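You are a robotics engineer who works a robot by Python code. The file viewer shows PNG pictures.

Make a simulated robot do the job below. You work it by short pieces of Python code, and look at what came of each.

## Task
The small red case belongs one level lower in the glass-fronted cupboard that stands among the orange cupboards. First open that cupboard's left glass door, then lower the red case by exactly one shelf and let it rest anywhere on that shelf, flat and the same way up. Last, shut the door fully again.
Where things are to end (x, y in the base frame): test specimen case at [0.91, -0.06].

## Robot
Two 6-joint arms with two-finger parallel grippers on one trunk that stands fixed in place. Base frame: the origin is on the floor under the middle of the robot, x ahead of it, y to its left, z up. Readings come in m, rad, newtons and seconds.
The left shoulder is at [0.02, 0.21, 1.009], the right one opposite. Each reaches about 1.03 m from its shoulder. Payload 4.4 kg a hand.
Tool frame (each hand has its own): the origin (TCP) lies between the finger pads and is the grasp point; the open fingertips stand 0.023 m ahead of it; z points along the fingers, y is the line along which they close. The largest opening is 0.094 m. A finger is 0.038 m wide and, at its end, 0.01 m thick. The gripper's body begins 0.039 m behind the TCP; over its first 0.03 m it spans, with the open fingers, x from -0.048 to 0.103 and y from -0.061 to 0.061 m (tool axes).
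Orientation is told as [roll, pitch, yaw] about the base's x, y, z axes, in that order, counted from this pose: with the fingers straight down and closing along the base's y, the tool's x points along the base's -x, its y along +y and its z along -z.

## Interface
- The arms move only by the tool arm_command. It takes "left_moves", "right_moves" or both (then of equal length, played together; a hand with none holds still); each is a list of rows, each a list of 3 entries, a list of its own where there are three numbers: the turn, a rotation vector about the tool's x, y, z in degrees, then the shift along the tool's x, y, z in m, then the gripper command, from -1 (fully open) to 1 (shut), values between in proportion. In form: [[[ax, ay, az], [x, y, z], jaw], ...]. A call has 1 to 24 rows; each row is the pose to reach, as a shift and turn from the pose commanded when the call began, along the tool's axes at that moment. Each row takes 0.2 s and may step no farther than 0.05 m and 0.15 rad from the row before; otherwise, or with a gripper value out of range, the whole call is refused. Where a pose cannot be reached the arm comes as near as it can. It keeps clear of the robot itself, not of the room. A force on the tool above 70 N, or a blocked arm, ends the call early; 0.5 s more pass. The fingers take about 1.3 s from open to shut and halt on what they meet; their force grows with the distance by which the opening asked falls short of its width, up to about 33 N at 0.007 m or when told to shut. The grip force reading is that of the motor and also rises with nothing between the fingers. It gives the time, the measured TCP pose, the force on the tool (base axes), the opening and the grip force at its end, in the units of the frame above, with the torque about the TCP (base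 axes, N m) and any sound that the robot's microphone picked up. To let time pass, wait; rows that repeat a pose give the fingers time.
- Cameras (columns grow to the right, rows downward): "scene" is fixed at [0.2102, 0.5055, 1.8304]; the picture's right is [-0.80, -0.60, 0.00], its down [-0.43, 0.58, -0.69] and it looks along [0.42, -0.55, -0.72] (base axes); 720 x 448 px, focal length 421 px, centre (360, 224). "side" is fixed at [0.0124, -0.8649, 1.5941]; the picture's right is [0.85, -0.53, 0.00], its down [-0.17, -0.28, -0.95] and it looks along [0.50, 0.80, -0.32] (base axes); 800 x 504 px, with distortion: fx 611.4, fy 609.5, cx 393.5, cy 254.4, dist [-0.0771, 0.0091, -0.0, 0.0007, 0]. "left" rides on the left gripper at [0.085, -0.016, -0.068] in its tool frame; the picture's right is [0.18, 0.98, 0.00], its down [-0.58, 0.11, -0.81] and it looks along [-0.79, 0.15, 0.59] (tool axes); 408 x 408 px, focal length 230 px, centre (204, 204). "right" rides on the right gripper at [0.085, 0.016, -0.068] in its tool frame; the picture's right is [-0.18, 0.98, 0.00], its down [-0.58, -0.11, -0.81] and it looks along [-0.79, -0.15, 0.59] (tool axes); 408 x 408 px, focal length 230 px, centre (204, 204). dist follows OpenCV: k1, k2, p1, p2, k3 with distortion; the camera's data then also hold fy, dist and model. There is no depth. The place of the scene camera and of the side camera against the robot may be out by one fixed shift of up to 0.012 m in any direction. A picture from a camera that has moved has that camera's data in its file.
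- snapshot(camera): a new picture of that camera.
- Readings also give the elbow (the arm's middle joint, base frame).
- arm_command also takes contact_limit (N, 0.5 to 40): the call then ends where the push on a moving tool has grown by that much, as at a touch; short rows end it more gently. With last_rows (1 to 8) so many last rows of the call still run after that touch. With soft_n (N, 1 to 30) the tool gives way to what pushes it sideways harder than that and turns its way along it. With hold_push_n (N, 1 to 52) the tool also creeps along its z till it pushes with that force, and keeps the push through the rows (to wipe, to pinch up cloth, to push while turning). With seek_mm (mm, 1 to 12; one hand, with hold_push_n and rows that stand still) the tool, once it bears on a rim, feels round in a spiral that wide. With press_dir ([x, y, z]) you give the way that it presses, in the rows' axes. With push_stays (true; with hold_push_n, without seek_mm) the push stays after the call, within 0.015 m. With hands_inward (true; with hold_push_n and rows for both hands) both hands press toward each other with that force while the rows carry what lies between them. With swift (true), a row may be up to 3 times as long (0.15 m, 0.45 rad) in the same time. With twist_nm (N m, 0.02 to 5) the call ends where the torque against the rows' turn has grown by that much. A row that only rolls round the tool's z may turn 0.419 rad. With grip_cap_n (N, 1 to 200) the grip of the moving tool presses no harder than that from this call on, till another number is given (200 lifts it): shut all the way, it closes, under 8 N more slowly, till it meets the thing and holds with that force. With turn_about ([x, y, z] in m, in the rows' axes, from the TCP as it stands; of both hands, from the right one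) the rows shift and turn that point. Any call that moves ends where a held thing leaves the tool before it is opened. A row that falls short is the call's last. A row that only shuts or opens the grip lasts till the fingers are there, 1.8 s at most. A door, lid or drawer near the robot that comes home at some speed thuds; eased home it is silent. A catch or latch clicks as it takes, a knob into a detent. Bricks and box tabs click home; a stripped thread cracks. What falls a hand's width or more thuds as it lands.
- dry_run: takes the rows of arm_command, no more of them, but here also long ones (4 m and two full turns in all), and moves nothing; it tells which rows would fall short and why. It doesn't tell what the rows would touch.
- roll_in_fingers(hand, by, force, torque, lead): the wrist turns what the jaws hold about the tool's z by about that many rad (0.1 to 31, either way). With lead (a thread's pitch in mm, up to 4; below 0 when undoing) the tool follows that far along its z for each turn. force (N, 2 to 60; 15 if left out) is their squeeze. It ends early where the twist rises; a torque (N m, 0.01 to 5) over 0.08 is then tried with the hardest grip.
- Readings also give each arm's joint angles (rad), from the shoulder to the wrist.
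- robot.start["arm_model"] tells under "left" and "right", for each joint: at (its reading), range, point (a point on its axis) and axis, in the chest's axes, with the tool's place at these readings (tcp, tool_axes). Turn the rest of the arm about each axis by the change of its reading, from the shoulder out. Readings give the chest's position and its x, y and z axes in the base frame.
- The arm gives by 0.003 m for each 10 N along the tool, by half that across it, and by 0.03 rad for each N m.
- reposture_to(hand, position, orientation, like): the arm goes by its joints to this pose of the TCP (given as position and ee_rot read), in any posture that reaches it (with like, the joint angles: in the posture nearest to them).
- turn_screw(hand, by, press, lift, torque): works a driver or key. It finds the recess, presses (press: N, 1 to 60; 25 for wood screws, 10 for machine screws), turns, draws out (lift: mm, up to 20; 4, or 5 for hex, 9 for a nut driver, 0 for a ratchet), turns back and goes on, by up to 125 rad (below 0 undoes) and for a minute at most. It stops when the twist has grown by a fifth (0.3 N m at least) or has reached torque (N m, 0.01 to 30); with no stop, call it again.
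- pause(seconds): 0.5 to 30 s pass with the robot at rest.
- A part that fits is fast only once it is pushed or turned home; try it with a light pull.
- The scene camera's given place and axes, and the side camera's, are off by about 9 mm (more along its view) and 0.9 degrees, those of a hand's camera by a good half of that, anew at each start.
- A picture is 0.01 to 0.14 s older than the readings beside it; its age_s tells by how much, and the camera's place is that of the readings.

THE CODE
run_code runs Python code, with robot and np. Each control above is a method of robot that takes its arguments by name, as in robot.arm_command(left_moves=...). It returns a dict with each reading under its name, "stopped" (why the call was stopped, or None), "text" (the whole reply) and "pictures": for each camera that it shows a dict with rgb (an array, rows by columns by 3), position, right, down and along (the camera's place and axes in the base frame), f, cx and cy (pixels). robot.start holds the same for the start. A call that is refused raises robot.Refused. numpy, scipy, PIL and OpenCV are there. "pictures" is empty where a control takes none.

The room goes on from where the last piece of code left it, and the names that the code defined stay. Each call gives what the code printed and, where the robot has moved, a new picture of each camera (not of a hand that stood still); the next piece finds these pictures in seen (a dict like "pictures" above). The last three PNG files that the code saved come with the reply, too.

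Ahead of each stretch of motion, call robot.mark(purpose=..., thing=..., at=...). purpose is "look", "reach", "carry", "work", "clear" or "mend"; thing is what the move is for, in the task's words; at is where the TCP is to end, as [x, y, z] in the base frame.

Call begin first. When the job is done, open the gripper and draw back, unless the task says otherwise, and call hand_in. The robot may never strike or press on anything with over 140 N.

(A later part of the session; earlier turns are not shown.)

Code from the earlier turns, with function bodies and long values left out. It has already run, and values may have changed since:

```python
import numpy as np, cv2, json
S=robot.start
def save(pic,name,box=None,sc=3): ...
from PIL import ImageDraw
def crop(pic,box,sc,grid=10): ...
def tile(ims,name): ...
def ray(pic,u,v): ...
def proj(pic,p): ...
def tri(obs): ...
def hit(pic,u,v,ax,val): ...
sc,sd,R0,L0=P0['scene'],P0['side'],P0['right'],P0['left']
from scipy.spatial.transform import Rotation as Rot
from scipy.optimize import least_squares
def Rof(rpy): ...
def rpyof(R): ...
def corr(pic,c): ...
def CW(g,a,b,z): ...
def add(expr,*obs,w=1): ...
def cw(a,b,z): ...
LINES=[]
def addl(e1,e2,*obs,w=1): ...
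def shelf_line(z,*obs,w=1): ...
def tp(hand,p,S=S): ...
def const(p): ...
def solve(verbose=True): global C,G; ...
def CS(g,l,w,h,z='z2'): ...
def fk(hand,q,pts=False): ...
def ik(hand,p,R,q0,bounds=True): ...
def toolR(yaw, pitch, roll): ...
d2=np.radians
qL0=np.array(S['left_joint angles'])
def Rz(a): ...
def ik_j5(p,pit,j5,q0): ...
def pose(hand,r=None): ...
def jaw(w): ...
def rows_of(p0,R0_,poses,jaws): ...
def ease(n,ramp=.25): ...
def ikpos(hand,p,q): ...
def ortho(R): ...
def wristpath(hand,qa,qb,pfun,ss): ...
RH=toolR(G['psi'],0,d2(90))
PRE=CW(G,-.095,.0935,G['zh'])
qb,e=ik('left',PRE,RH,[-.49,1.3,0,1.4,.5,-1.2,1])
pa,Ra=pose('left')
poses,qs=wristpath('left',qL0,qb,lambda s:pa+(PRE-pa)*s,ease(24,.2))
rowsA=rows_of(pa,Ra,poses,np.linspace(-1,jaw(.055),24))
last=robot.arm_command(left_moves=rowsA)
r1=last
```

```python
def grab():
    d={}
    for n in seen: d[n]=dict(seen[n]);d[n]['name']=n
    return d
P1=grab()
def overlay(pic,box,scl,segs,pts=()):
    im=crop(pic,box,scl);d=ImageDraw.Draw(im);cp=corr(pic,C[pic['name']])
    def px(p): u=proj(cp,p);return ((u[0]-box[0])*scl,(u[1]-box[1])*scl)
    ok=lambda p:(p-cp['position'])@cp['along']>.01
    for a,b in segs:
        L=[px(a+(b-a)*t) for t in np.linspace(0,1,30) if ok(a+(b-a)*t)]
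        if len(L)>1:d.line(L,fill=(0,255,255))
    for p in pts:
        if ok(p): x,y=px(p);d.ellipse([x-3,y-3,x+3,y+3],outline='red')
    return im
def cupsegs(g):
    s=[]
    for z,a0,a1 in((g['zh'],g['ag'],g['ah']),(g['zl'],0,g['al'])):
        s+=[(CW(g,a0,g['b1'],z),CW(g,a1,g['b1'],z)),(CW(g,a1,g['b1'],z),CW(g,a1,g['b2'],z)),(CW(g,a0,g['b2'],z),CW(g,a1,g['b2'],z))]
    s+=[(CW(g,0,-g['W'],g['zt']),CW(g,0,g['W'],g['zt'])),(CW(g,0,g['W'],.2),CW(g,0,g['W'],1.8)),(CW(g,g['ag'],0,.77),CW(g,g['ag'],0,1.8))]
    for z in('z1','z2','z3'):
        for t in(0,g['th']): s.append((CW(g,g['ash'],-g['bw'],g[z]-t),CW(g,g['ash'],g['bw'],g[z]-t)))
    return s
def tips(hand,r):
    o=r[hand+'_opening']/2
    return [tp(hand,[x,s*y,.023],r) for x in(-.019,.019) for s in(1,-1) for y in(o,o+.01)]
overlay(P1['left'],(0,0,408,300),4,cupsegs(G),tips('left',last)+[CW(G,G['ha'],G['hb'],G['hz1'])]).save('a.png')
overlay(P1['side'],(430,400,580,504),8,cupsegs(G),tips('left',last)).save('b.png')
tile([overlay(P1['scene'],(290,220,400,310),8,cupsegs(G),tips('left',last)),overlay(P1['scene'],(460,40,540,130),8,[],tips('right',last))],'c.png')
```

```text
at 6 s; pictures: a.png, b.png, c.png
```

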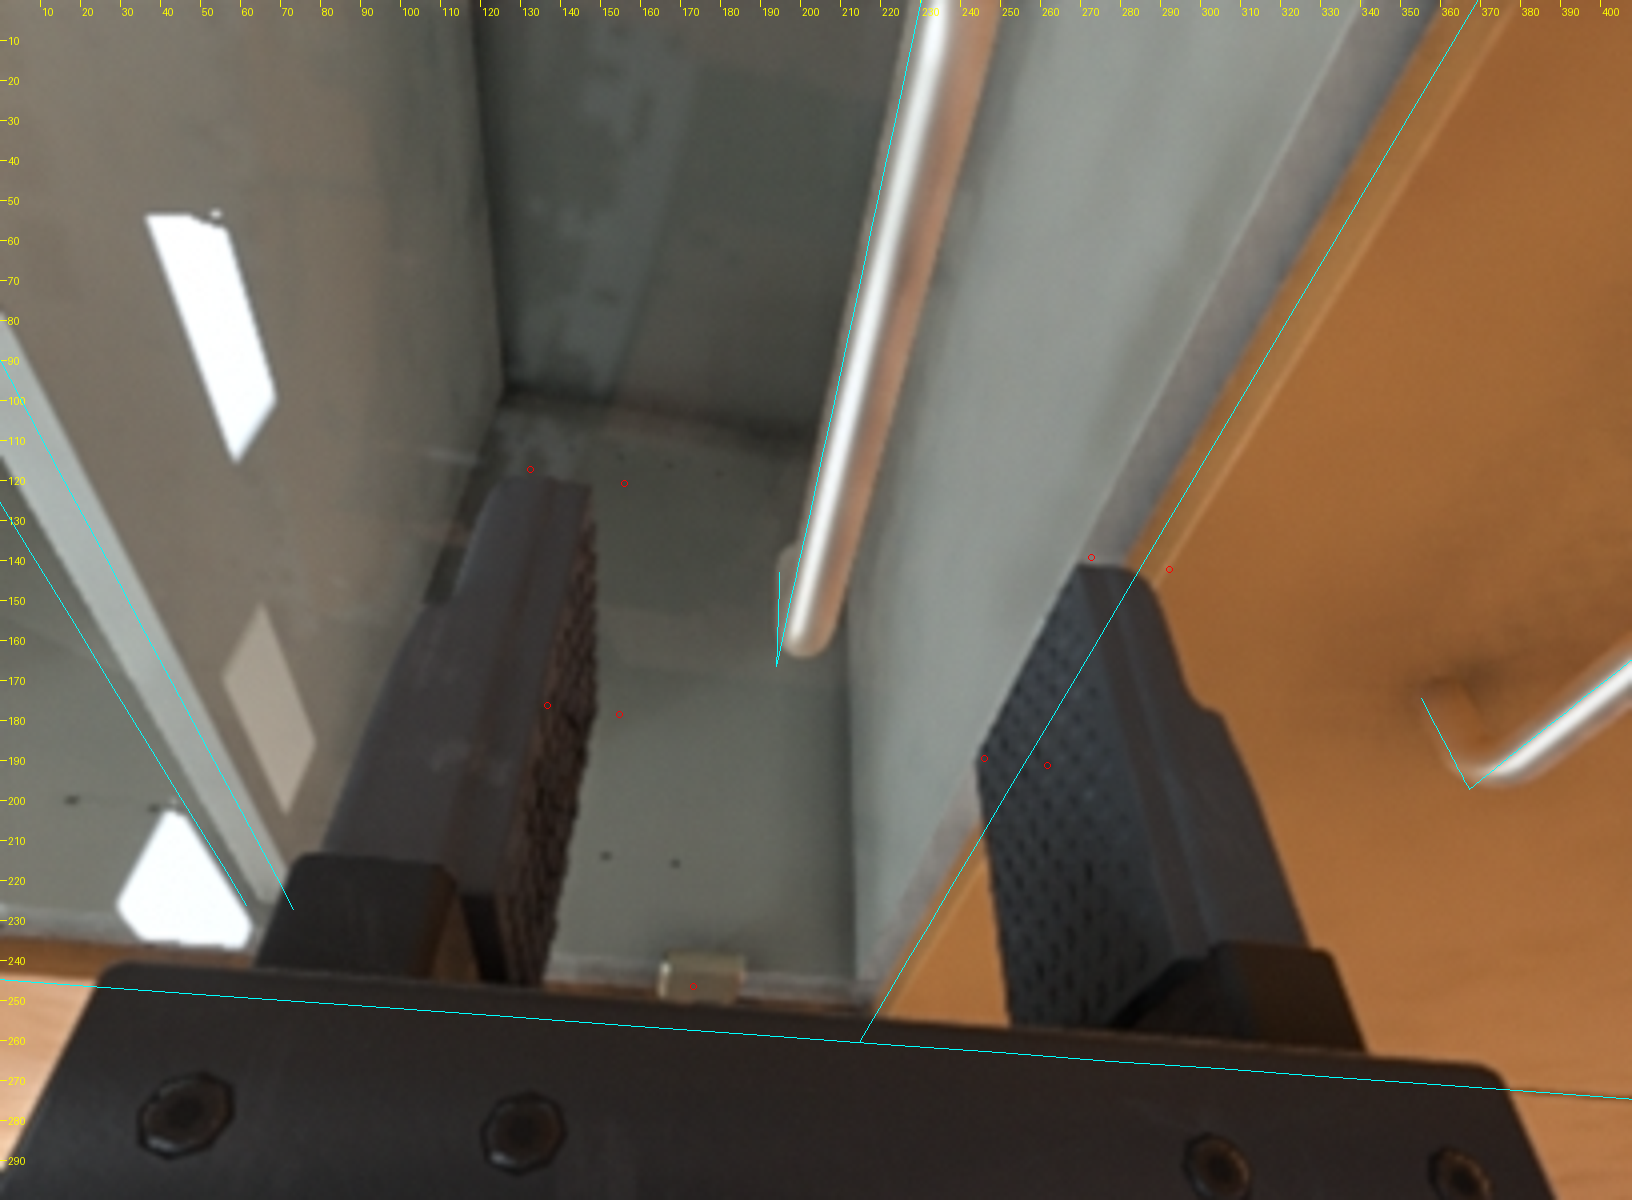

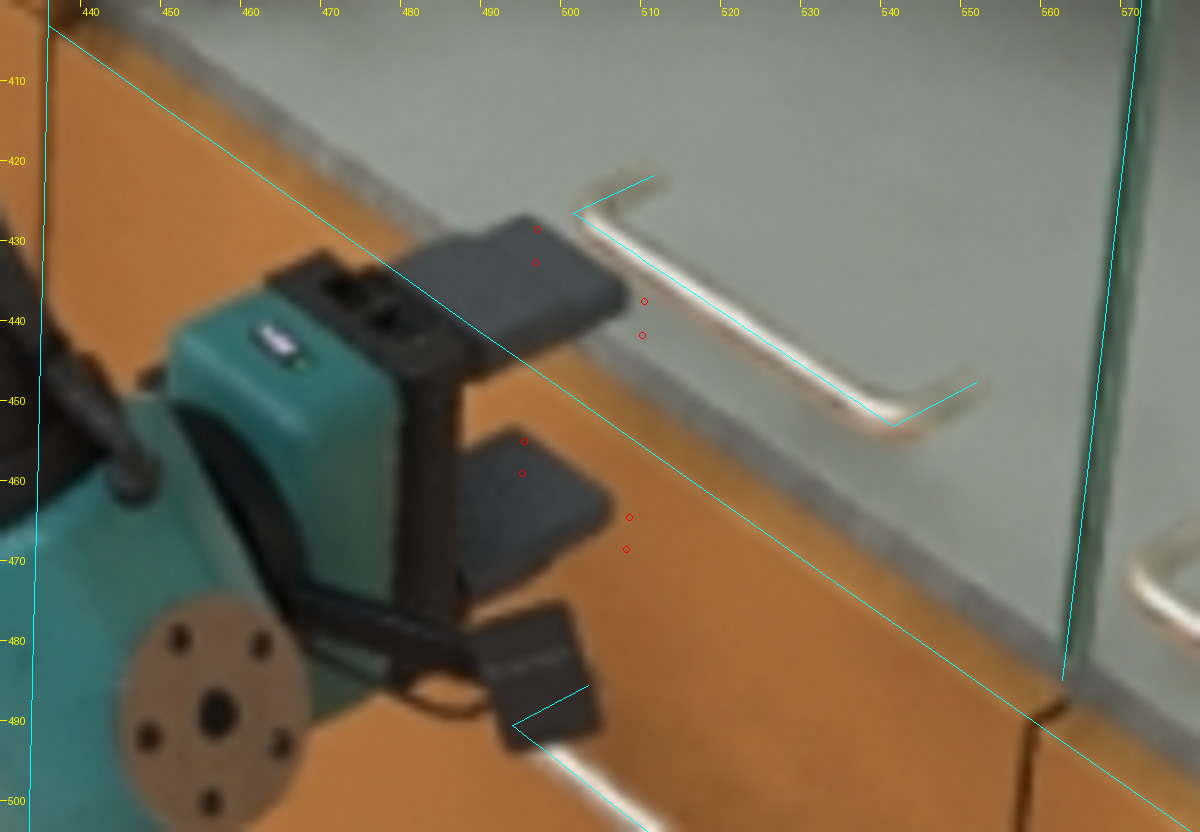

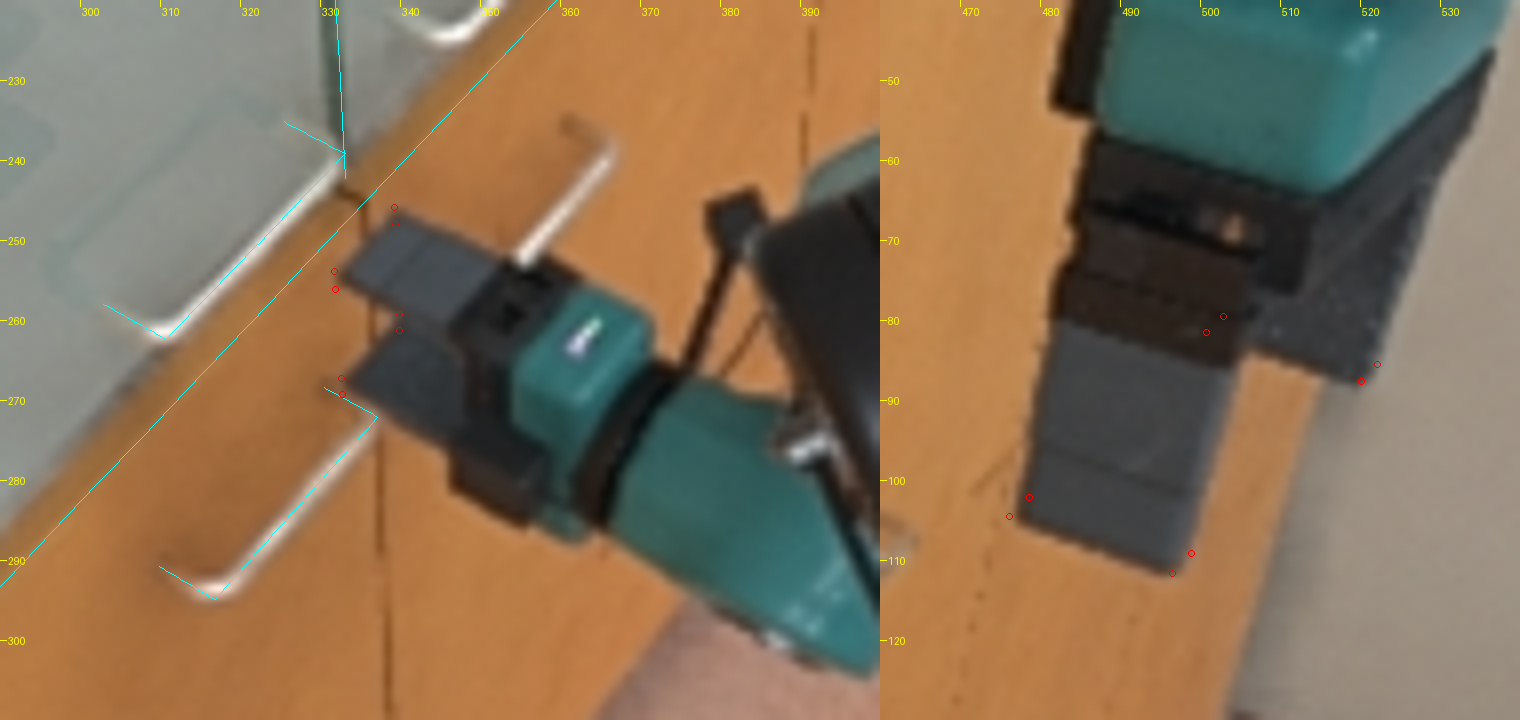

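```python
L1=P1['left'];o=last['left_opening']/2
add(const(tp('left',[.019,-o,.023],r1)),(L1,147.5,121),w=.4);add(const(tp('left',[.019,o,.023],r1)),(L1,269,140.7),w=.4)
add(const(tp('left',[-.019,o,.023],r1)),(L1,243.7,189.5),w=.4);add(const(tp('left',[-.019,-o,.023],r1)),(L1,149.5,177),w=.4)
add(const(tp('left',[-.019,-o-.01,.023],r1)),(sd,495.7,426.3),(sc,332,253.8),w=.7);add(const(tp('left',[.019,-o-.01,.023],r1)),(sd,509,435.3),(sc,339.5,245.8),w=.7)
add(const(tp('left',[-.019,o,.023],r1)),(sd,494.2,453),w=.7);add(const(tp('left',[.019,o,.023],r1)),(sd,507,462.2),w=.7)
add(const(tp('right',[-.019,.057,.023])),(sc,476.8,104.8),w=.7);add(const(tp('right',[.019,.057,.023])),(sc,496.7,112.3),w=.7);add(const(tp('right',[.019,-.047,.023])),(sc,520,88.5),w=.7)
add(const(tp('right',[.019,.047,.023])),(R0,308.5,124.3),w=.4);add(const(tp('right',[-.019,.047,.023])),(R0,297,179),w=.4);add(const(tp('right',[-.019,-.047,.023])),(R0,138,199.5),w=.4)
add(const(tp('left',[.019,-.047,.023])),(L0,99,114),w=.4);add(const(tp('left',[-.019,-.047,.023])),(L0,111.5,173),w=.4)
addl(cw('ah','b1','zh'),cw('ah','b2','zh'),(L1,238.3,0),(L1,214.7,100),(L1,203,150),w=.7)
add(cw('ag','b2','zh'),(L1,200,140.5),w=.4);add(cw(0,'b2','zl'),(L1,360,172.5),w=.3)
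addl(cw('al','b1','zl'),cw('al','b2','zl'),(L1,408,167.5),(L1,385,186.5),w=.4)
addl(cw(0,0,'zt'),cw(0,'W','zt'),(L1,377,0),(L1,290,143),(L1,225,249),w=.4)
add(cw('ha','hb','hz1'),(L1,175.5,244.5),w=.4)
shelf_line('z1',(L1,0,77),(L1,71,215),w=.5);shelf_line('z1-th',(L1,0,114),(L1,64,222),w=.5)
add(cw('ab','bw','z1-th'),(L1,126,97),w=.4)
solve()
overlay(P1['left'],(0,0,408,300),3,cupsegs(G),tips('left',last)+[CW(G,G['ha'],G['hb'],G['hz1'])]).save('a.png')
print(CW(G,G['ah'],(G['b1']+G['b2'])/2,G['zh']))
```

```text
{'x0': (0.8107, 0.0012), 'y0': (-0.1978, 0.0008), 'psi': (0.0487, 0.0021), 'W': (0.3999, 0.001), 'zt': (0.7551, 0.0012), 'zb': (0.1144, 0.0065), 'ag': (0.0107, 0.0009), 'ah': (-0.0198, 0.0015), 'zh': (0.8317, 0.0006), 'b1': (0.037, 0.0006), 'b2': (0.1514, 0.0005), 'zl': (0.6659, 0.0015), 'al': (-0.0295, 0.0015), 'ash': (0.032, 0.0015), 'bw': (0.3798, 0.0017), 'z1': (1.0193, 0.0013), 'z2': (1.2743, 0.0009), 'z3': (1.5287, 0.001), 'th': (0.0177, 0.0006), 'ab': (0.4369, 0.0037), 'hb': (0.3744, 0.002), 'hz1': (0.8343, 0.0021), 'hz2': (1.6759, 0.0016), 'ha': (0.0093, 0.0019), 'cx': (0.8885, 0.0014), 'cy': (0.0163, 0.0014), 'cyaw': (0.6918, 0.0189), 'cl': (0.0873, 0.0022), 'cw': (0.057, 0.0018), 'ch': (0.0429, 0.0013)}
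{'scene': [0.0157, 0.0036, -0.0174, -0.0011, 0.0056, -0.0048], 'side': [-0.0086, 0.0013, -0.0136, 0.0062, 0.0037, 0.0055], 'left': [0.0012, -0.0002, 0.0053, -0.0073, -0.0005, 0.0019], 'right': [-0.0026, -0.0043, 0.0037, 0.0006, 0.0005, -0.0011]}
rms 1.048398318133984
scene (387.5, 276, 1, "CW(g,0,-g['W'],g['zb'])") [-0.5  4.5]
L left (0, 77, 0.5, "CW(g,g['ash'],g['bw'],g['z1'])") 9.6
L left (71, 215, 0.5, "CW(g,g['ash'],g['bw'],g['z1'])") 6.5
L left (0, 114, 0.5, "CW(g,g['ash'],g['bw'],g['z1']-g['th'])") -8.8
L left (64, 222, 0.5, "CW(g,g['ash'],g['bw'],g['z1']-g['th'])") -5.7
[ 0.786 -0.105  0.832]
at 6 s; pictures: a.png
```

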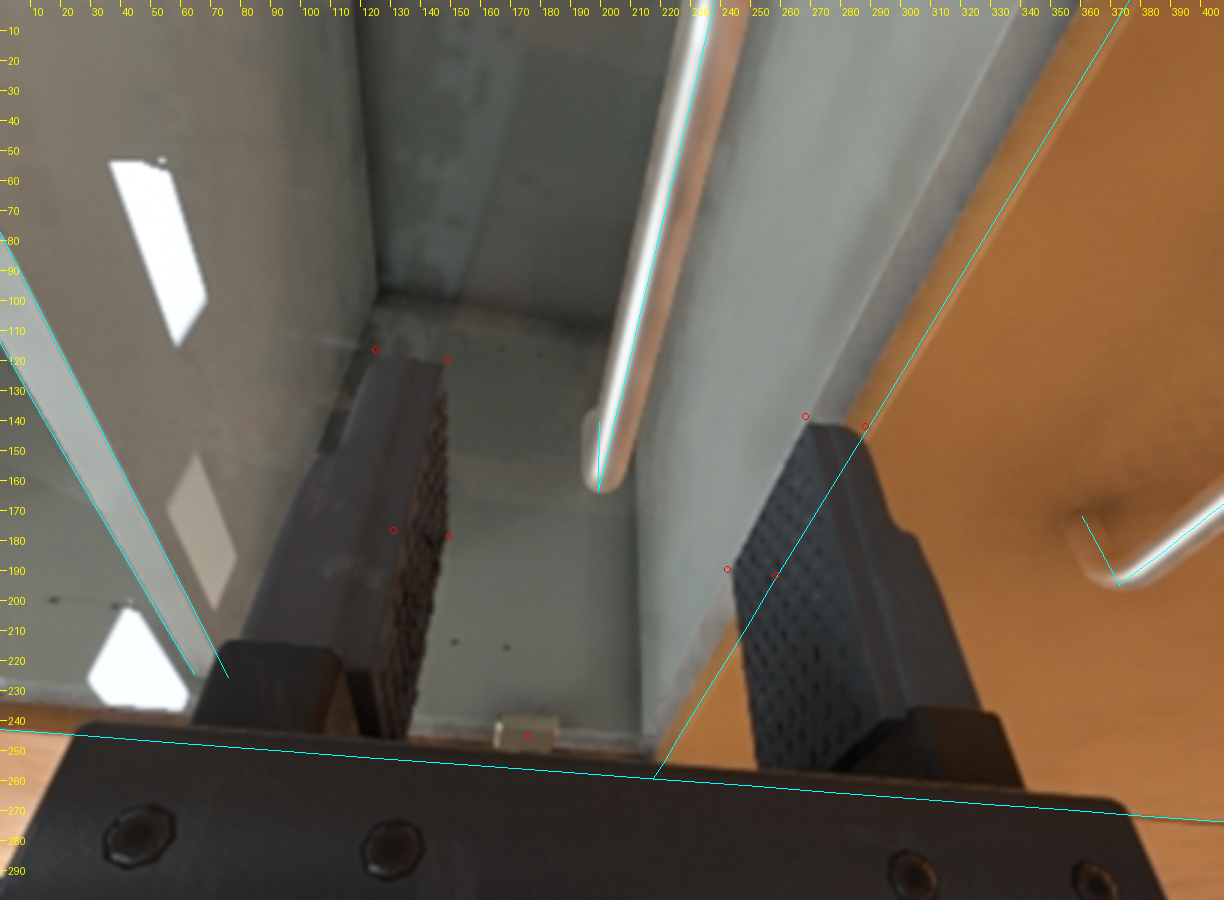

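```python
del LINES[-4:]
shelf_line('z1-th',(L1,0,77),(L1,71,215),w=.5);shelf_line('z1',(L1,0,114),(L1,64,222),w=.5)
solve()
def lin(p0,Ra,p1,Rb,ss):
    rv=Rot.from_matrix(Ra.T@Rb).as_rotvec()
    return [(p0+(p1-p0)*s,Ra@Rot.from_rotvec(rv*s).as_matrix()) for s in ss]
RH=toolR(G['psi'],0,d2(90));HB=CW(G,-.025,.094,G['zh']);print(HB)
pa,Ra=pose('left')
poses=lin(pa,Ra,HB,RH,ease(6,.4))+[(HB,RH)]
robot.mark(purpose='reach',thing='handle of the left glass door',at=HB.tolist())
last=robot.arm_command(left_moves=rows_of(pa,Ra,poses,[jaw(w) for w in(.055,.055,.05,.045,.04,.035)]+[1]));print(last['text']);r2=last
```

```text
{'x0': (0.8107, 0.0012), 'y0': (-0.1978, 0.0008), 'psi': (0.0484, 0.0021), 'W': (0.3999, 0.001), 'zt': (0.755, 0.0012), 'zb': (0.1144, 0.0065), 'ag': (0.0107, 0.0009), 'ah': (-0.0198, 0.0015), 'zh': (0.8317, 0.0005), 'b1': (0.037, 0.0006), 'b2': (0.1515, 0.0005), 'zl': (0.6659, 0.0015), 'al': (-0.0295, 0.0015), 'ash': (0.0322, 0.0011), 'bw': (0.38, 0.0012), 'z1': (1.0193, 0.0008), 'z2': (1.2744, 0.0007), 'z3': (1.5289, 0.001), 'th': (0.0183, 0.0006), 'ab': (0.437, 0.0034), 'hb': (0.3743, 0.002), 'hz1': (0.8343, 0.0021), 'hz2': (1.6759, 0.0016), 'ha': (0.0093, 0.0019), 'cx': (0.8886, 0.0014), 'cy': (0.0162, 0.0014), 'cyaw': (0.6916, 0.0189), 'cl': (0.0873, 0.0022), 'cw': (0.0571, 0.0018), 'ch': (0.0428, 0.0012)}
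{'scene': [0.0156, 0.0036, -0.0177, -0.0011, 0.0057, -0.0047], 'side': [-0.0088, 0.0013, -0.0136, 0.0062, 0.0039, 0.0056], 'left': [0.0012, -0.0002, 0.0054, -0.0075, -0.0007, 0.0024], 'right': [-0.0026, -0.0043, 0.0036, 0.0006, 0.0004, -0.001]}
rms 0.5945061562043462
scene (387.5, 276, 1, "CW(g,0,-g['W'],g['zb'])") [-0.5  4.5]
[ 0.781 -0.105  0.832]
rows 7 max step 0.0172 0.0011
time: 7.7
left_position: [0.7816, -0.1044, 0.8312]
left_ee_rot: [-1.568, 0.001, 1.627]
left_ft_force: [-0.1, 0.3, 2.2]
left_wrist_torque: [0.06, -0.04, 0.02]
left_opening: 0.0108
left_grip_force: 33.3
left_joint angles: [-0.487, 1.363, 0.0, 1.326, 0.581, -1.203, 0.981]
left_elbow: [0.4309, 0.0231, 1.1361]
right_position: [0.4004, -0.2007, 1.4762]
right_ee_rot: [0.0, 0.001, 0.0]
right_ft_force: [1.4, 0.2, -0.2]
right_wrist_torque: [-0.01, -0.01, 0.01]
right_opening: 0.0941
right_grip_force: 0.1
right_joint angles: [-0.693, 0.11, 0.0, 1.237, -0.295, 2.005, 0.597]
right_elbow: [0.0903, -0.3143, 1.4614]
left joints allow a turn about the tool's z of: [3.84, -1.92]
chest position: [0.0007, -0.0006, 1.0087]
chest axes: [[1.0, 0.0, 0.0], [0.0, 1.0, 0.0], [0.0, 0.0, 1.0]]
at 8 s; pictures: scene, left, side
```

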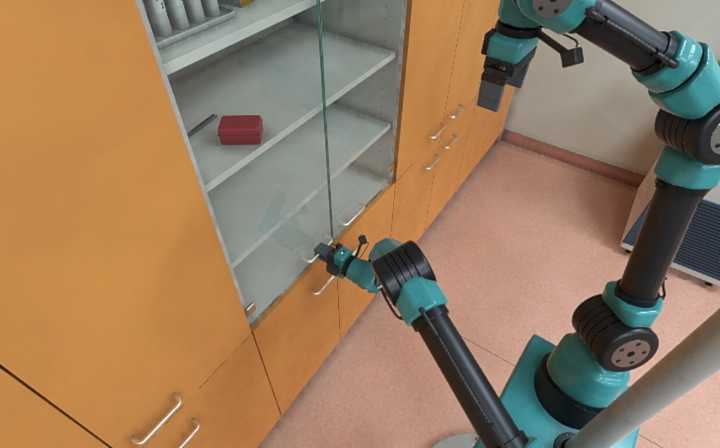

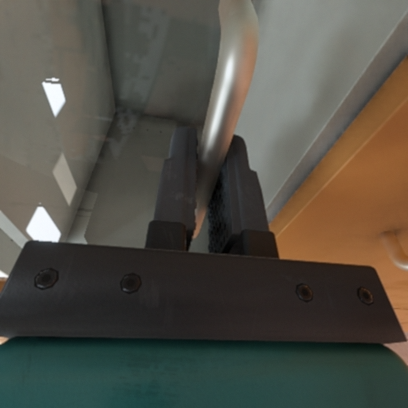

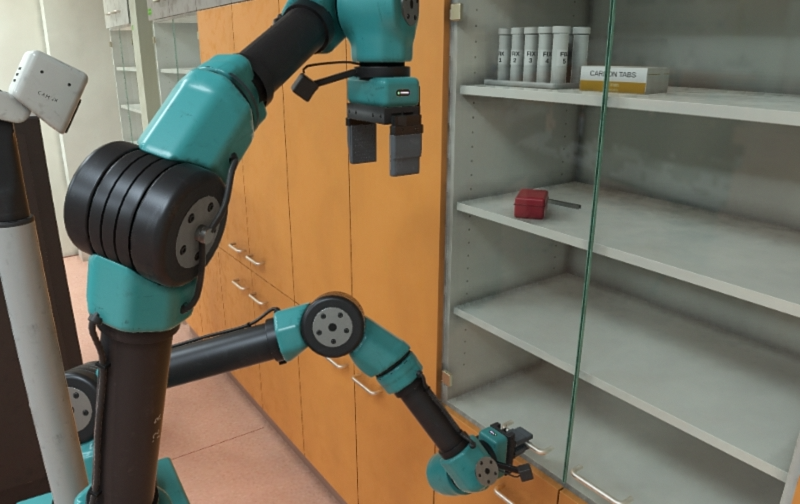

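```python
HINGE=CW(G,.012,.386,0)
def arc(p,R,H,angs): return [(H+Rz(-a)@(p-H),Rz(-a)@R) for a in angs]
poses=arc(HB,RH,HINGE,d2(32)*ease(12,.35))
robot.mark(purpose='work',thing='left glass door',at=arc(HB,RH,HINGE,[d2(85)])[0][0].tolist())
last=robot.arm_command(left_moves=rows_of(HB,RH,poses,1));print(last['text']);r3=last
cmdL=poses[-1];print(cmdL[0],rpyof(cmdL[1]))
p,R=pose('left');print('F tool',R.T@np.array(last['left_ft_force']),'dp tool',R.T@(p-cmdL[0])*1000)
```

```text
rows 12 max step 0.0183 0.0622
time: 10.5
left_position: [0.6296, -0.0463, 0.8315]
left_ee_rot: [-1.561, -0.001, 1.055]
left_ft_force: [3.0, 1.7, -8.8]
left_wrist_torque: [0.2, 0.13, -0.21]
left_opening: 0.0108
left_grip_force: 32.7
left_joint angles: [-0.365, 1.155, 0.0, 2.075, -0.12, -1.48, 1.251]
left_elbow: [0.4338, 0.1148, 1.203]
right_position: [0.4006, -0.2007, 1.4762]
right_ee_rot: [0.002, 0.001, 0.0]
right_ft_force: [0.0, -0.8, -0.2]
right_wrist_torque: [0.01, 0.01, 0.01]
right_opening: 0.0941
right_grip_force: 0.1
right_joint angles: [-0.693, 0.11, 0.0, 1.237, -0.295, 2.005, 0.597]
right_elbow: [0.0903, -0.3143, 1.4614]
left joints allow a turn about the tool's z of: [4.189, -1.745]
chest position: [0.0008, -0.0006, 1.0087]
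chest axes: [[1.0, -0.0002, -0.0002], [0.0002, 1.0, 0.0], [0.0002, 0.0, 1.0]]
[ 0.629 -0.048  0.832] [-1.571  0.     1.061]
F tool [-2.95   8.785  1.857] dp tool [-2.097  0.163 -0.625]
at 10 s; pictures: scene, left, side
```

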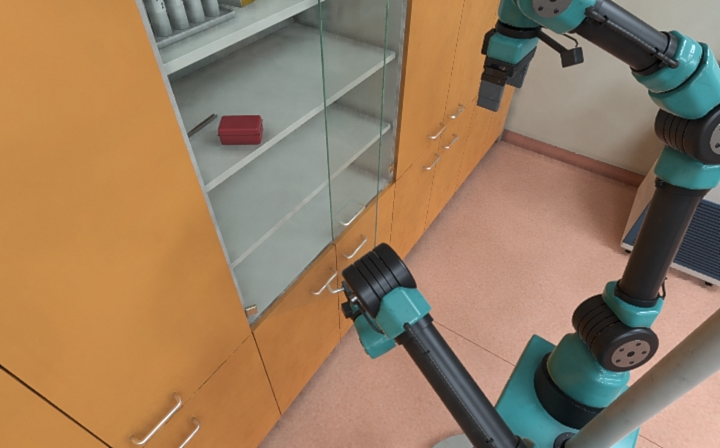

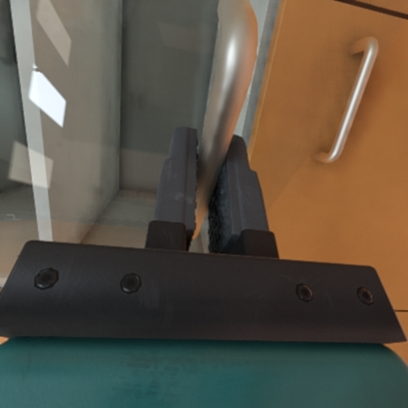

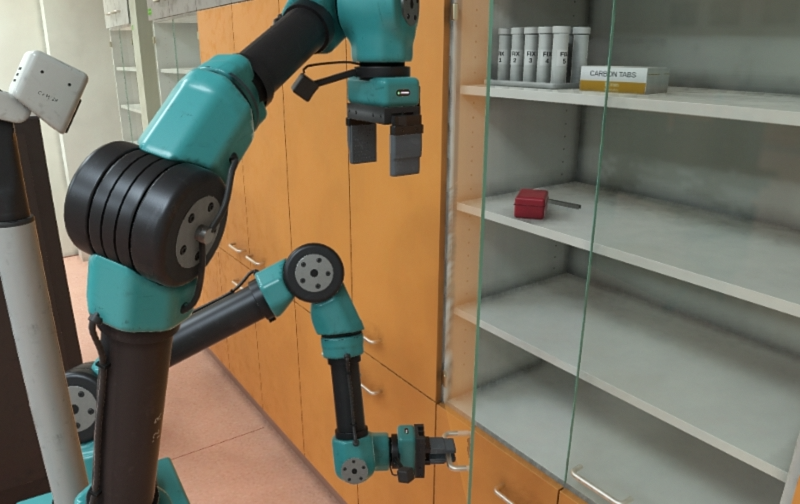

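```python
HINGE=CW(G,.010,.386,0)
ss=ease(16,.25)
poses=[(p+np.array([0,0,-.001*min(1,3*s)]),R) for (p,R),s in zip(arc(HB,RH,HINGE,d2(32+53*ss)),ss)]
rows=rows_of(*cmdL,poses,1)
t=robot.dry_run(left_moves=rows)['text'];print(t)
if 'every row is in reach' in t:
    last=robot.arm_command(left_moves=rows);print(last['text']);r4=last
    cmdL=poses[-1];print(cmdL[0],rpyof(cmdL[1]))
    p,R=pose('left');print('F tool',R.T@np.array(last['left_ft_force']),'dp tool',R.T@(p-cmdL[0])*1000)
```

```text
rows 16 max step 0.0207 0.0705
every row is in reach
time: 14.1
left_position: [0.512, 0.1843, 0.8314]
left_ee_rot: [-1.567, -0.001, 0.132]
left_ft_force: [23.0, -1.6, -4.3]
left_wrist_torque: [0.05, 0.0, -0.42]
left_opening: 0.0108
left_grip_force: 33.0
left_joint angles: [0.449, 0.909, 0.0, 2.213, -1.887, -1.223, 1.541]
left_elbow: [0.3739, 0.4565, 1.1908]
right_position: [0.4009, -0.2007, 1.4761]
right_ee_rot: [0.002, 0.001, 0.0]
right_ft_force: [-0.3, 0.9, 0.2]
right_wrist_torque: [0.01, 0.01, 0.01]
right_opening: 0.0941
right_grip_force: 0.1
right_joint angles: [-0.693, 0.11, 0.0, 1.237, -0.295, 2.005, 0.597]
right_elbow: [0.0903, -0.3143, 1.4614]
left joints allow a turn about the tool's z of: [4.538, -1.396]
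chest position: [0.001, -0.0006, 1.0087]
chest axes: [[1.0, -0.0003, -0.0004], [0.0003, 1.0, 0.0], [0.0004, 0.0, 1.0]]
[0.508 0.183 0.831] [-1.571  0.     0.136]
F tool [-22.585   4.305   4.63 ] dp tool [-4.156 -0.739 -0.344]
at 14 s; pictures: scene, left, side
```

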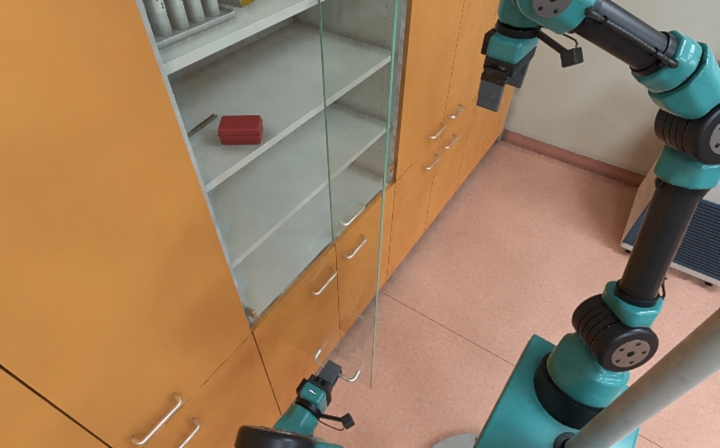

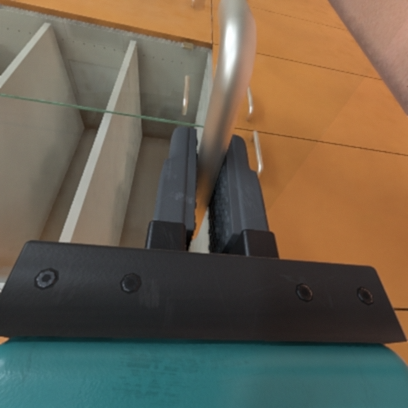

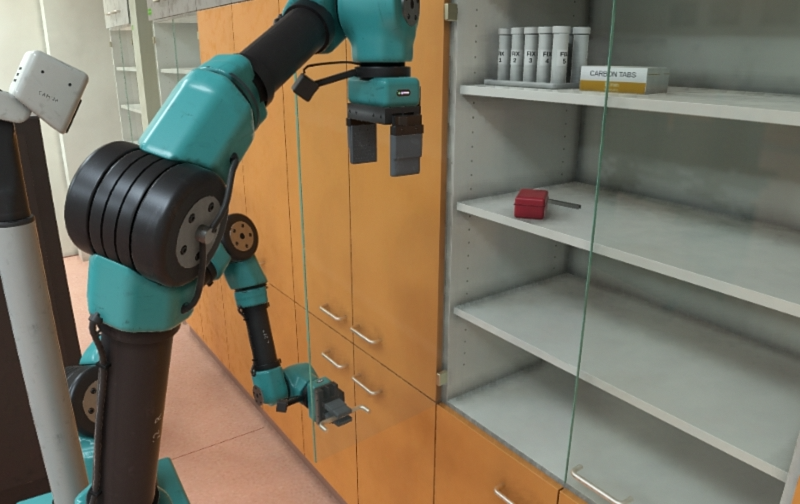

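```python
PIT=d2(22)
def case_grasp(g,d=.013,h=.036):
    u=np.array([np.cos(g['cyaw']),np.sin(g['cyaw']),0])
    return np.array([g['cx'],g['cy'],g['z2']+h])-d*u,toolR(g['cyaw'],PIT,0),u
PG,RG,U=case_grasp(G)
qg,e=ik('right',PG,RG,[-.4,.9,0,.6,.15,.7,2.63]);print(PG,qg,e)
PRE=PG-.085*U+[0,0,.022]
qb,e=ik('right',PRE,RG,qg);print(PRE,qb,e)
pa,Ra=pose('right');qa=np.array(last['right_joint angles'])
posesR,qs=wristpath('right',qa,qb,lambda s:pa+(PRE-pa)*s,ease(24,.15))
for (p,R),q in zip(posesR,qs): P=fk('right',q,1)[2];print(p,R[:,2],q,P[3],P[5],p+R@[.103,.016,-.068])
rowsR=rows_of(pa,Ra,posesR,-1)
HINGE=CW(G,.014,.386,0)
pL,RL=arc(HB,RH,HINGE,[d2(85)])[0];pL=pL+[0,0,-.0012]
print(cmdL[1].T@(pL-cmdL[0]))
print(robot.dry_run(right_moves=rowsR)['text'])
```

```text
[0.879 0.008 1.31 ] [-0.398  0.925  0.     0.564  0.187  0.683  2.594] 2.4816651026440955e-08
[ 0.813 -0.046  1.332] [-0.375  0.658  0.     0.97   0.263  0.552  2.502] 9.865479120084832e-09
[ 0.405 -0.199  1.475] [ 0.007  0.012 -1.   ] [-0.689  0.113  0.     1.236 -0.289  1.99   0.616] [ 0.092 -0.312  1.461] [ 0.404 -0.201  1.652] [ 0.302 -0.182  1.542]
[ 0.417 -0.195  1.471] [ 0.025  0.044 -0.999] [-0.673  0.124  0.     1.229 -0.274  1.949  0.67 ] [ 0.097 -0.309  1.461] [ 0.412 -0.203  1.647] [ 0.314 -0.173  1.537]
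[ 0.434 -0.188  1.465] [ 0.052  0.09  -0.995] [-0.65   0.141  0.     1.219 -0.25   1.889  0.749] [ 0.105 -0.306  1.46 ] [ 0.425 -0.204  1.641] [ 0.332 -0.161  1.53 ]
[ 0.453 -0.181  1.458] [ 0.083  0.14  -0.987] [-0.625  0.16   0.     1.21  -0.224  1.821  0.838] [ 0.113 -0.303  1.459] [ 0.438 -0.206  1.633] [ 0.353 -0.147  1.523]
[ 0.472 -0.174  1.451] [ 0.114  0.189 -0.975] [-0.602  0.179  0.     1.201 -0.198  1.753  0.927] [ 0.122 -0.299  1.458] [ 0.452 -0.207  1.624] [ 0.375 -0.134  1.517]
[ 0.492 -0.167  1.445] [ 0.145  0.235 -0.961] [-0.58   0.198  0.     1.193 -0.172  1.685  1.016] [ 0.131 -0.296  1.457] [ 0.466 -0.208  1.615] [ 0.398 -0.121  1.512]
[ 0.511 -0.16   1.438] [ 0.177  0.28  -0.944] [-0.559  0.219  0.     1.185 -0.146  1.618  1.105] [ 0.14  -0.293  1.455] [ 0.479 -0.209  1.605] [ 0.422 -0.109  1.508]
[ 0.53  -0.152  1.431] [ 0.21   0.322 -0.923] [-0.539  0.239  0.     1.178 -0.12   1.55   1.194] [ 0.149 -0.289  1.453] [ 0.493 -0.209  1.594] [ 0.446 -0.097  1.505]
[ 0.549 -0.145  1.424] [ 0.242  0.361 -0.9  ] [-0.52   0.26   0.     1.171 -0.094  1.482  1.283] [ 0.159 -0.286  1.45 ] [ 0.506 -0.209  1.584] [ 0.471 -0.087  1.502]
[ 0.569 -0.138  1.418] [ 0.276  0.399 -0.875] [-0.503  0.282  0.     1.164 -0.068  1.414  1.372] [ 0.169 -0.283  1.448] [ 0.52  -0.209  1.572] [ 0.497 -0.078  1.5  ]
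[ 0.588 -0.131  1.411] [ 0.309  0.433 -0.847] [-0.486  0.305  0.     1.156 -0.042  1.346  1.461] [ 0.179 -0.279  1.445] [ 0.533 -0.207  1.561] [ 0.522 -0.071  1.498]
[ 0.607 -0.123  1.404] [ 0.343  0.465 -0.816] [-0.471  0.329  0.     1.148 -0.016  1.278  1.549] [ 0.189 -0.276  1.441] [ 0.546 -0.206  1.549] [ 0.548 -0.064  1.497]
[ 0.626 -0.116  1.398] [ 0.377  0.494 -0.784] [-0.457  0.353  0.     1.14   0.01   1.211  1.638] [ 0.2   -0.272  1.438] [ 0.56  -0.204  1.536] [ 0.574 -0.059  1.495]
[ 0.645 -0.109  1.391] [ 0.411  0.52  -0.749] [-0.444  0.379  0.     1.13   0.036  1.143  1.727] [ 0.211 -0.268  1.434] [ 0.573 -0.201  1.523] [ 0.6   -0.056  1.494]
[ 0.665 -0.102  1.384] [ 0.445  0.542 -0.713] [-0.432  0.406  0.     1.119  0.062  1.075  1.816] [ 0.222 -0.264  1.429] [ 0.586 -0.198  1.51 ] [ 0.626 -0.054  1.492]
[ 0.684 -0.095  1.377] [ 0.48   0.561 -0.674] [-0.421  0.433  0.     1.108  0.088  1.007  1.905] [ 0.233 -0.26   1.424] [ 0.599 -0.194  1.497] [ 0.652 -0.053  1.49 ]
[ 0.703 -0.087  1.371] [ 0.515  0.577 -0.634] [-0.411  0.462  0.     1.094  0.114  0.939  1.994] [ 0.245 -0.255  1.418] [ 0.612 -0.19   1.483] [ 0.677 -0.053  1.487]
[ 0.722 -0.08   1.364] [ 0.55   0.589 -0.592] [-0.402  0.493  0.     1.079  0.14   0.871  2.083] [ 0.257 -0.25   1.412] [ 0.625 -0.184  1.469] [ 0.701 -0.055  1.484]
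[ 0.742 -0.073  1.357] [ 0.585  0.597 -0.549] [-0.395  0.525  0.     1.061  0.166  0.804  2.172] [ 0.269 -0.244  1.405] [ 0.638 -0.179  1.454] [ 0.725 -0.058  1.48 ]
[ 0.761 -0.066  1.351] [ 0.62   0.601 -0.504] [-0.388  0.558  0.     1.041  0.192  0.736  2.261] [ 0.281 -0.238  1.398] [ 0.651 -0.172  1.44 ] [ 0.747 -0.061  1.474]
[ 0.78  -0.059  1.344] [ 0.655  0.601 -0.458] [-0.382  0.593  0.     1.018  0.218  0.668  2.35 ] [ 0.294 -0.231  1.389] [ 0.664 -0.165  1.425] [ 0.769 -0.066  1.468]
[ 0.797 -0.052  1.338] [ 0.686  0.598 -0.415] [-0.378  0.626  0.     0.995  0.241  0.608  2.429] [ 0.306 -0.225  1.381] [ 0.676 -0.158  1.411] [ 0.788 -0.07   1.461]
[ 0.809 -0.048  1.334] [ 0.707  0.593 -0.385] [-0.376  0.649  0.     0.977  0.257  0.567  2.483] [ 0.313 -0.22   1.375] [ 0.684 -0.153  1.402] [ 0.8   -0.073  1.455]
[ 0.813 -0.046  1.332] [ 0.714  0.591 -0.375] [-0.375  0.658  0.     0.97   0.263  0.552  2.502] [ 0.316 -0.218  1.373] [ 0.687 -0.151  1.399] [ 0.804 -0.074  1.453]
rows 24 max step 0.0216 0.1279
[-0.004  0.    -0.004]
every row is in reach
at 14 s; pictures: scene, side
```

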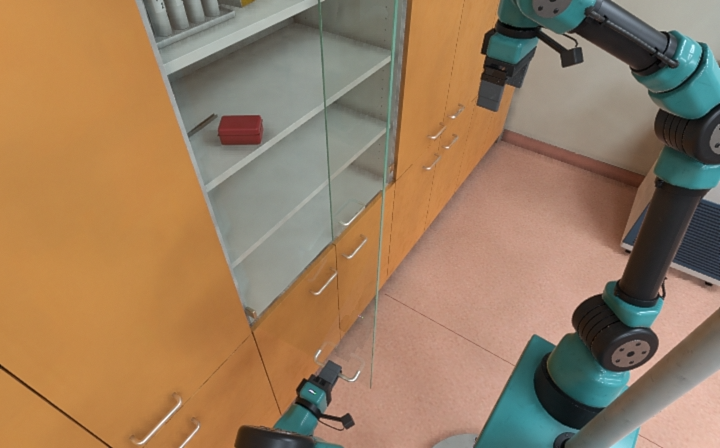

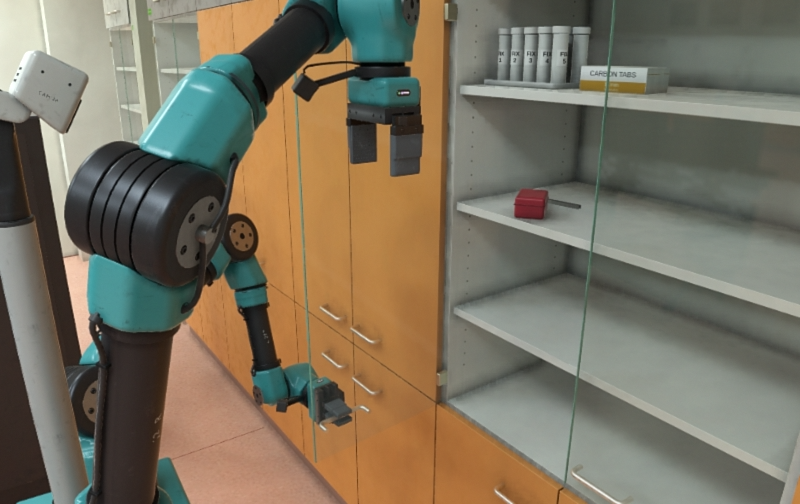

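```python
ANG=84.3
pL,RL=arc(HB,RH,HINGE,[d2(ANG)])[0];pL=pL+[0,0,-.0012]
posesL=lin(*cmdL,pL,RL,np.minimum(1,np.arange(1,25)/5))
robot.mark(purpose='reach',thing='small red case',at=PG.tolist())
last=robot.arm_command(right_moves=rowsR,left_moves=rows_of(*cmdL,posesL,1));print(last['text']);r5=last
cmdL=posesL[-1];cmdR=posesR[-1]
```

```text
rows 24 max step 0.0007 0.0024
time: 19.2
left_position: [0.512, 0.1838, 0.8314]
left_ee_rot: [-1.565, 0.0, 0.135]
left_ft_force: [7.3, -1.8, -4.3]
left_wrist_torque: [0.06, 0.0, -0.44]
left_opening: 0.0108
left_grip_force: 32.7
left_joint angles: [0.447, 0.909, 0.0, 2.217, -1.88, -1.222, 1.539]
left_elbow: [0.3715, 0.4547, 1.1917]
right_position: [0.8144, -0.0463, 1.3326]
right_ee_rot: [0.003, 1.186, -2.449]
right_ft_force: [0.1, 0.2, -0.5]
right_wrist_torque: [0.01, 0.0, 0.01]
right_opening: 0.0941
right_grip_force: 0.0
right_joint angles: [-0.375, 0.658, 0.0, 0.97, 0.257, 0.552, 2.506]
right_elbow: [0.3171, -0.2189, 1.3738]
left joints allow a turn about the tool's z of: [4.538, -1.396]
right joints allow a turn about the tool's z of: [0.524, -5.411]
chest position: [0.0008, -0.0006, 1.0087]
chest axes: [[1.0, 0.0, -0.0001], [0.0, 1.0, 0.0], [0.0001, 0.0, 1.0]]
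at 19 s; pictures: scene, right, side
```

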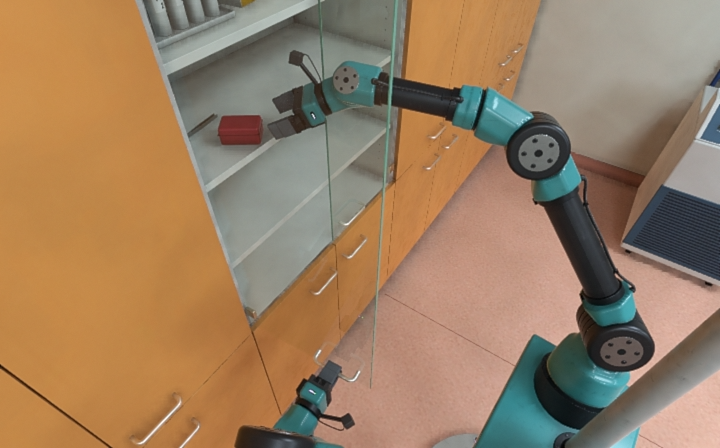

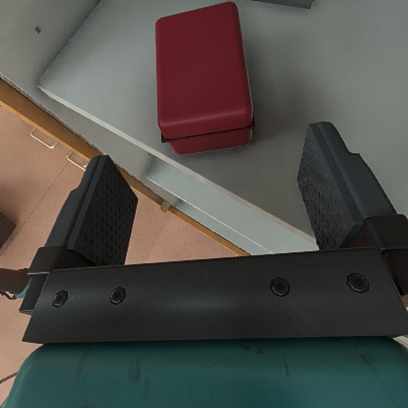

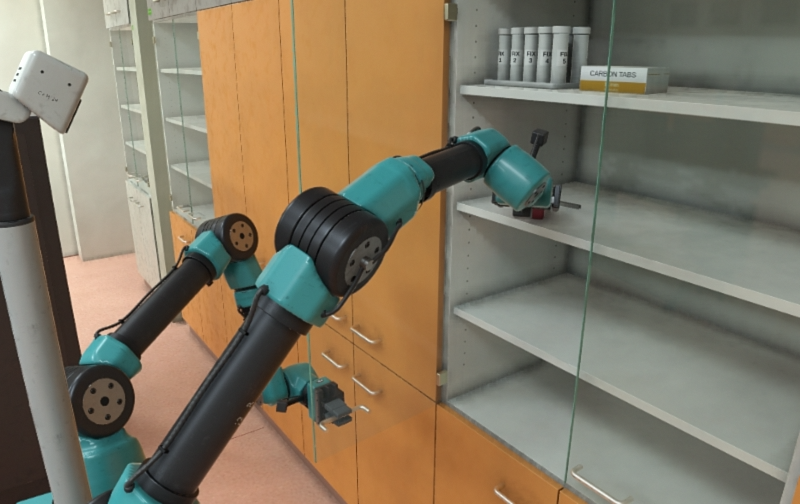

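```python
P2=grab()
def casesegs(g,z='z2'):
    s=[];cs=[(1,1),(1,-1),(-1,-1),(-1,1)]
    for i in range(4):
        a,b=cs[i],cs[(i+1)%4]
        s+=[(CS(g,*a,0,z),CS(g,*b,0,z)),(CS(g,*a,1,z),CS(g,*b,1,z)),(CS(g,*a,0,z),CS(g,*a,1,z))]
    return s
overlay(P2['right'],(20,0,350,260),4.5,cupsegs(G)+casesegs(G),tips('right',last)).save('a.png')
body=lambda r:[tp('right',[x,y,z],r) for x in(-.048,) for y in(-.061,.061) for z in(-.039,-.069)]
overlay(P2['scene'],(200,40,400,170),7,casesegs(G),tips('right',last)+body(last)).save('b.png')
overlay(P2['side'],(450,110,610,240),8,[],tips('right',last)+body(last)).save('c.png')
```

```text
at 19 s; pictures: a.png, b.png, c.png
```

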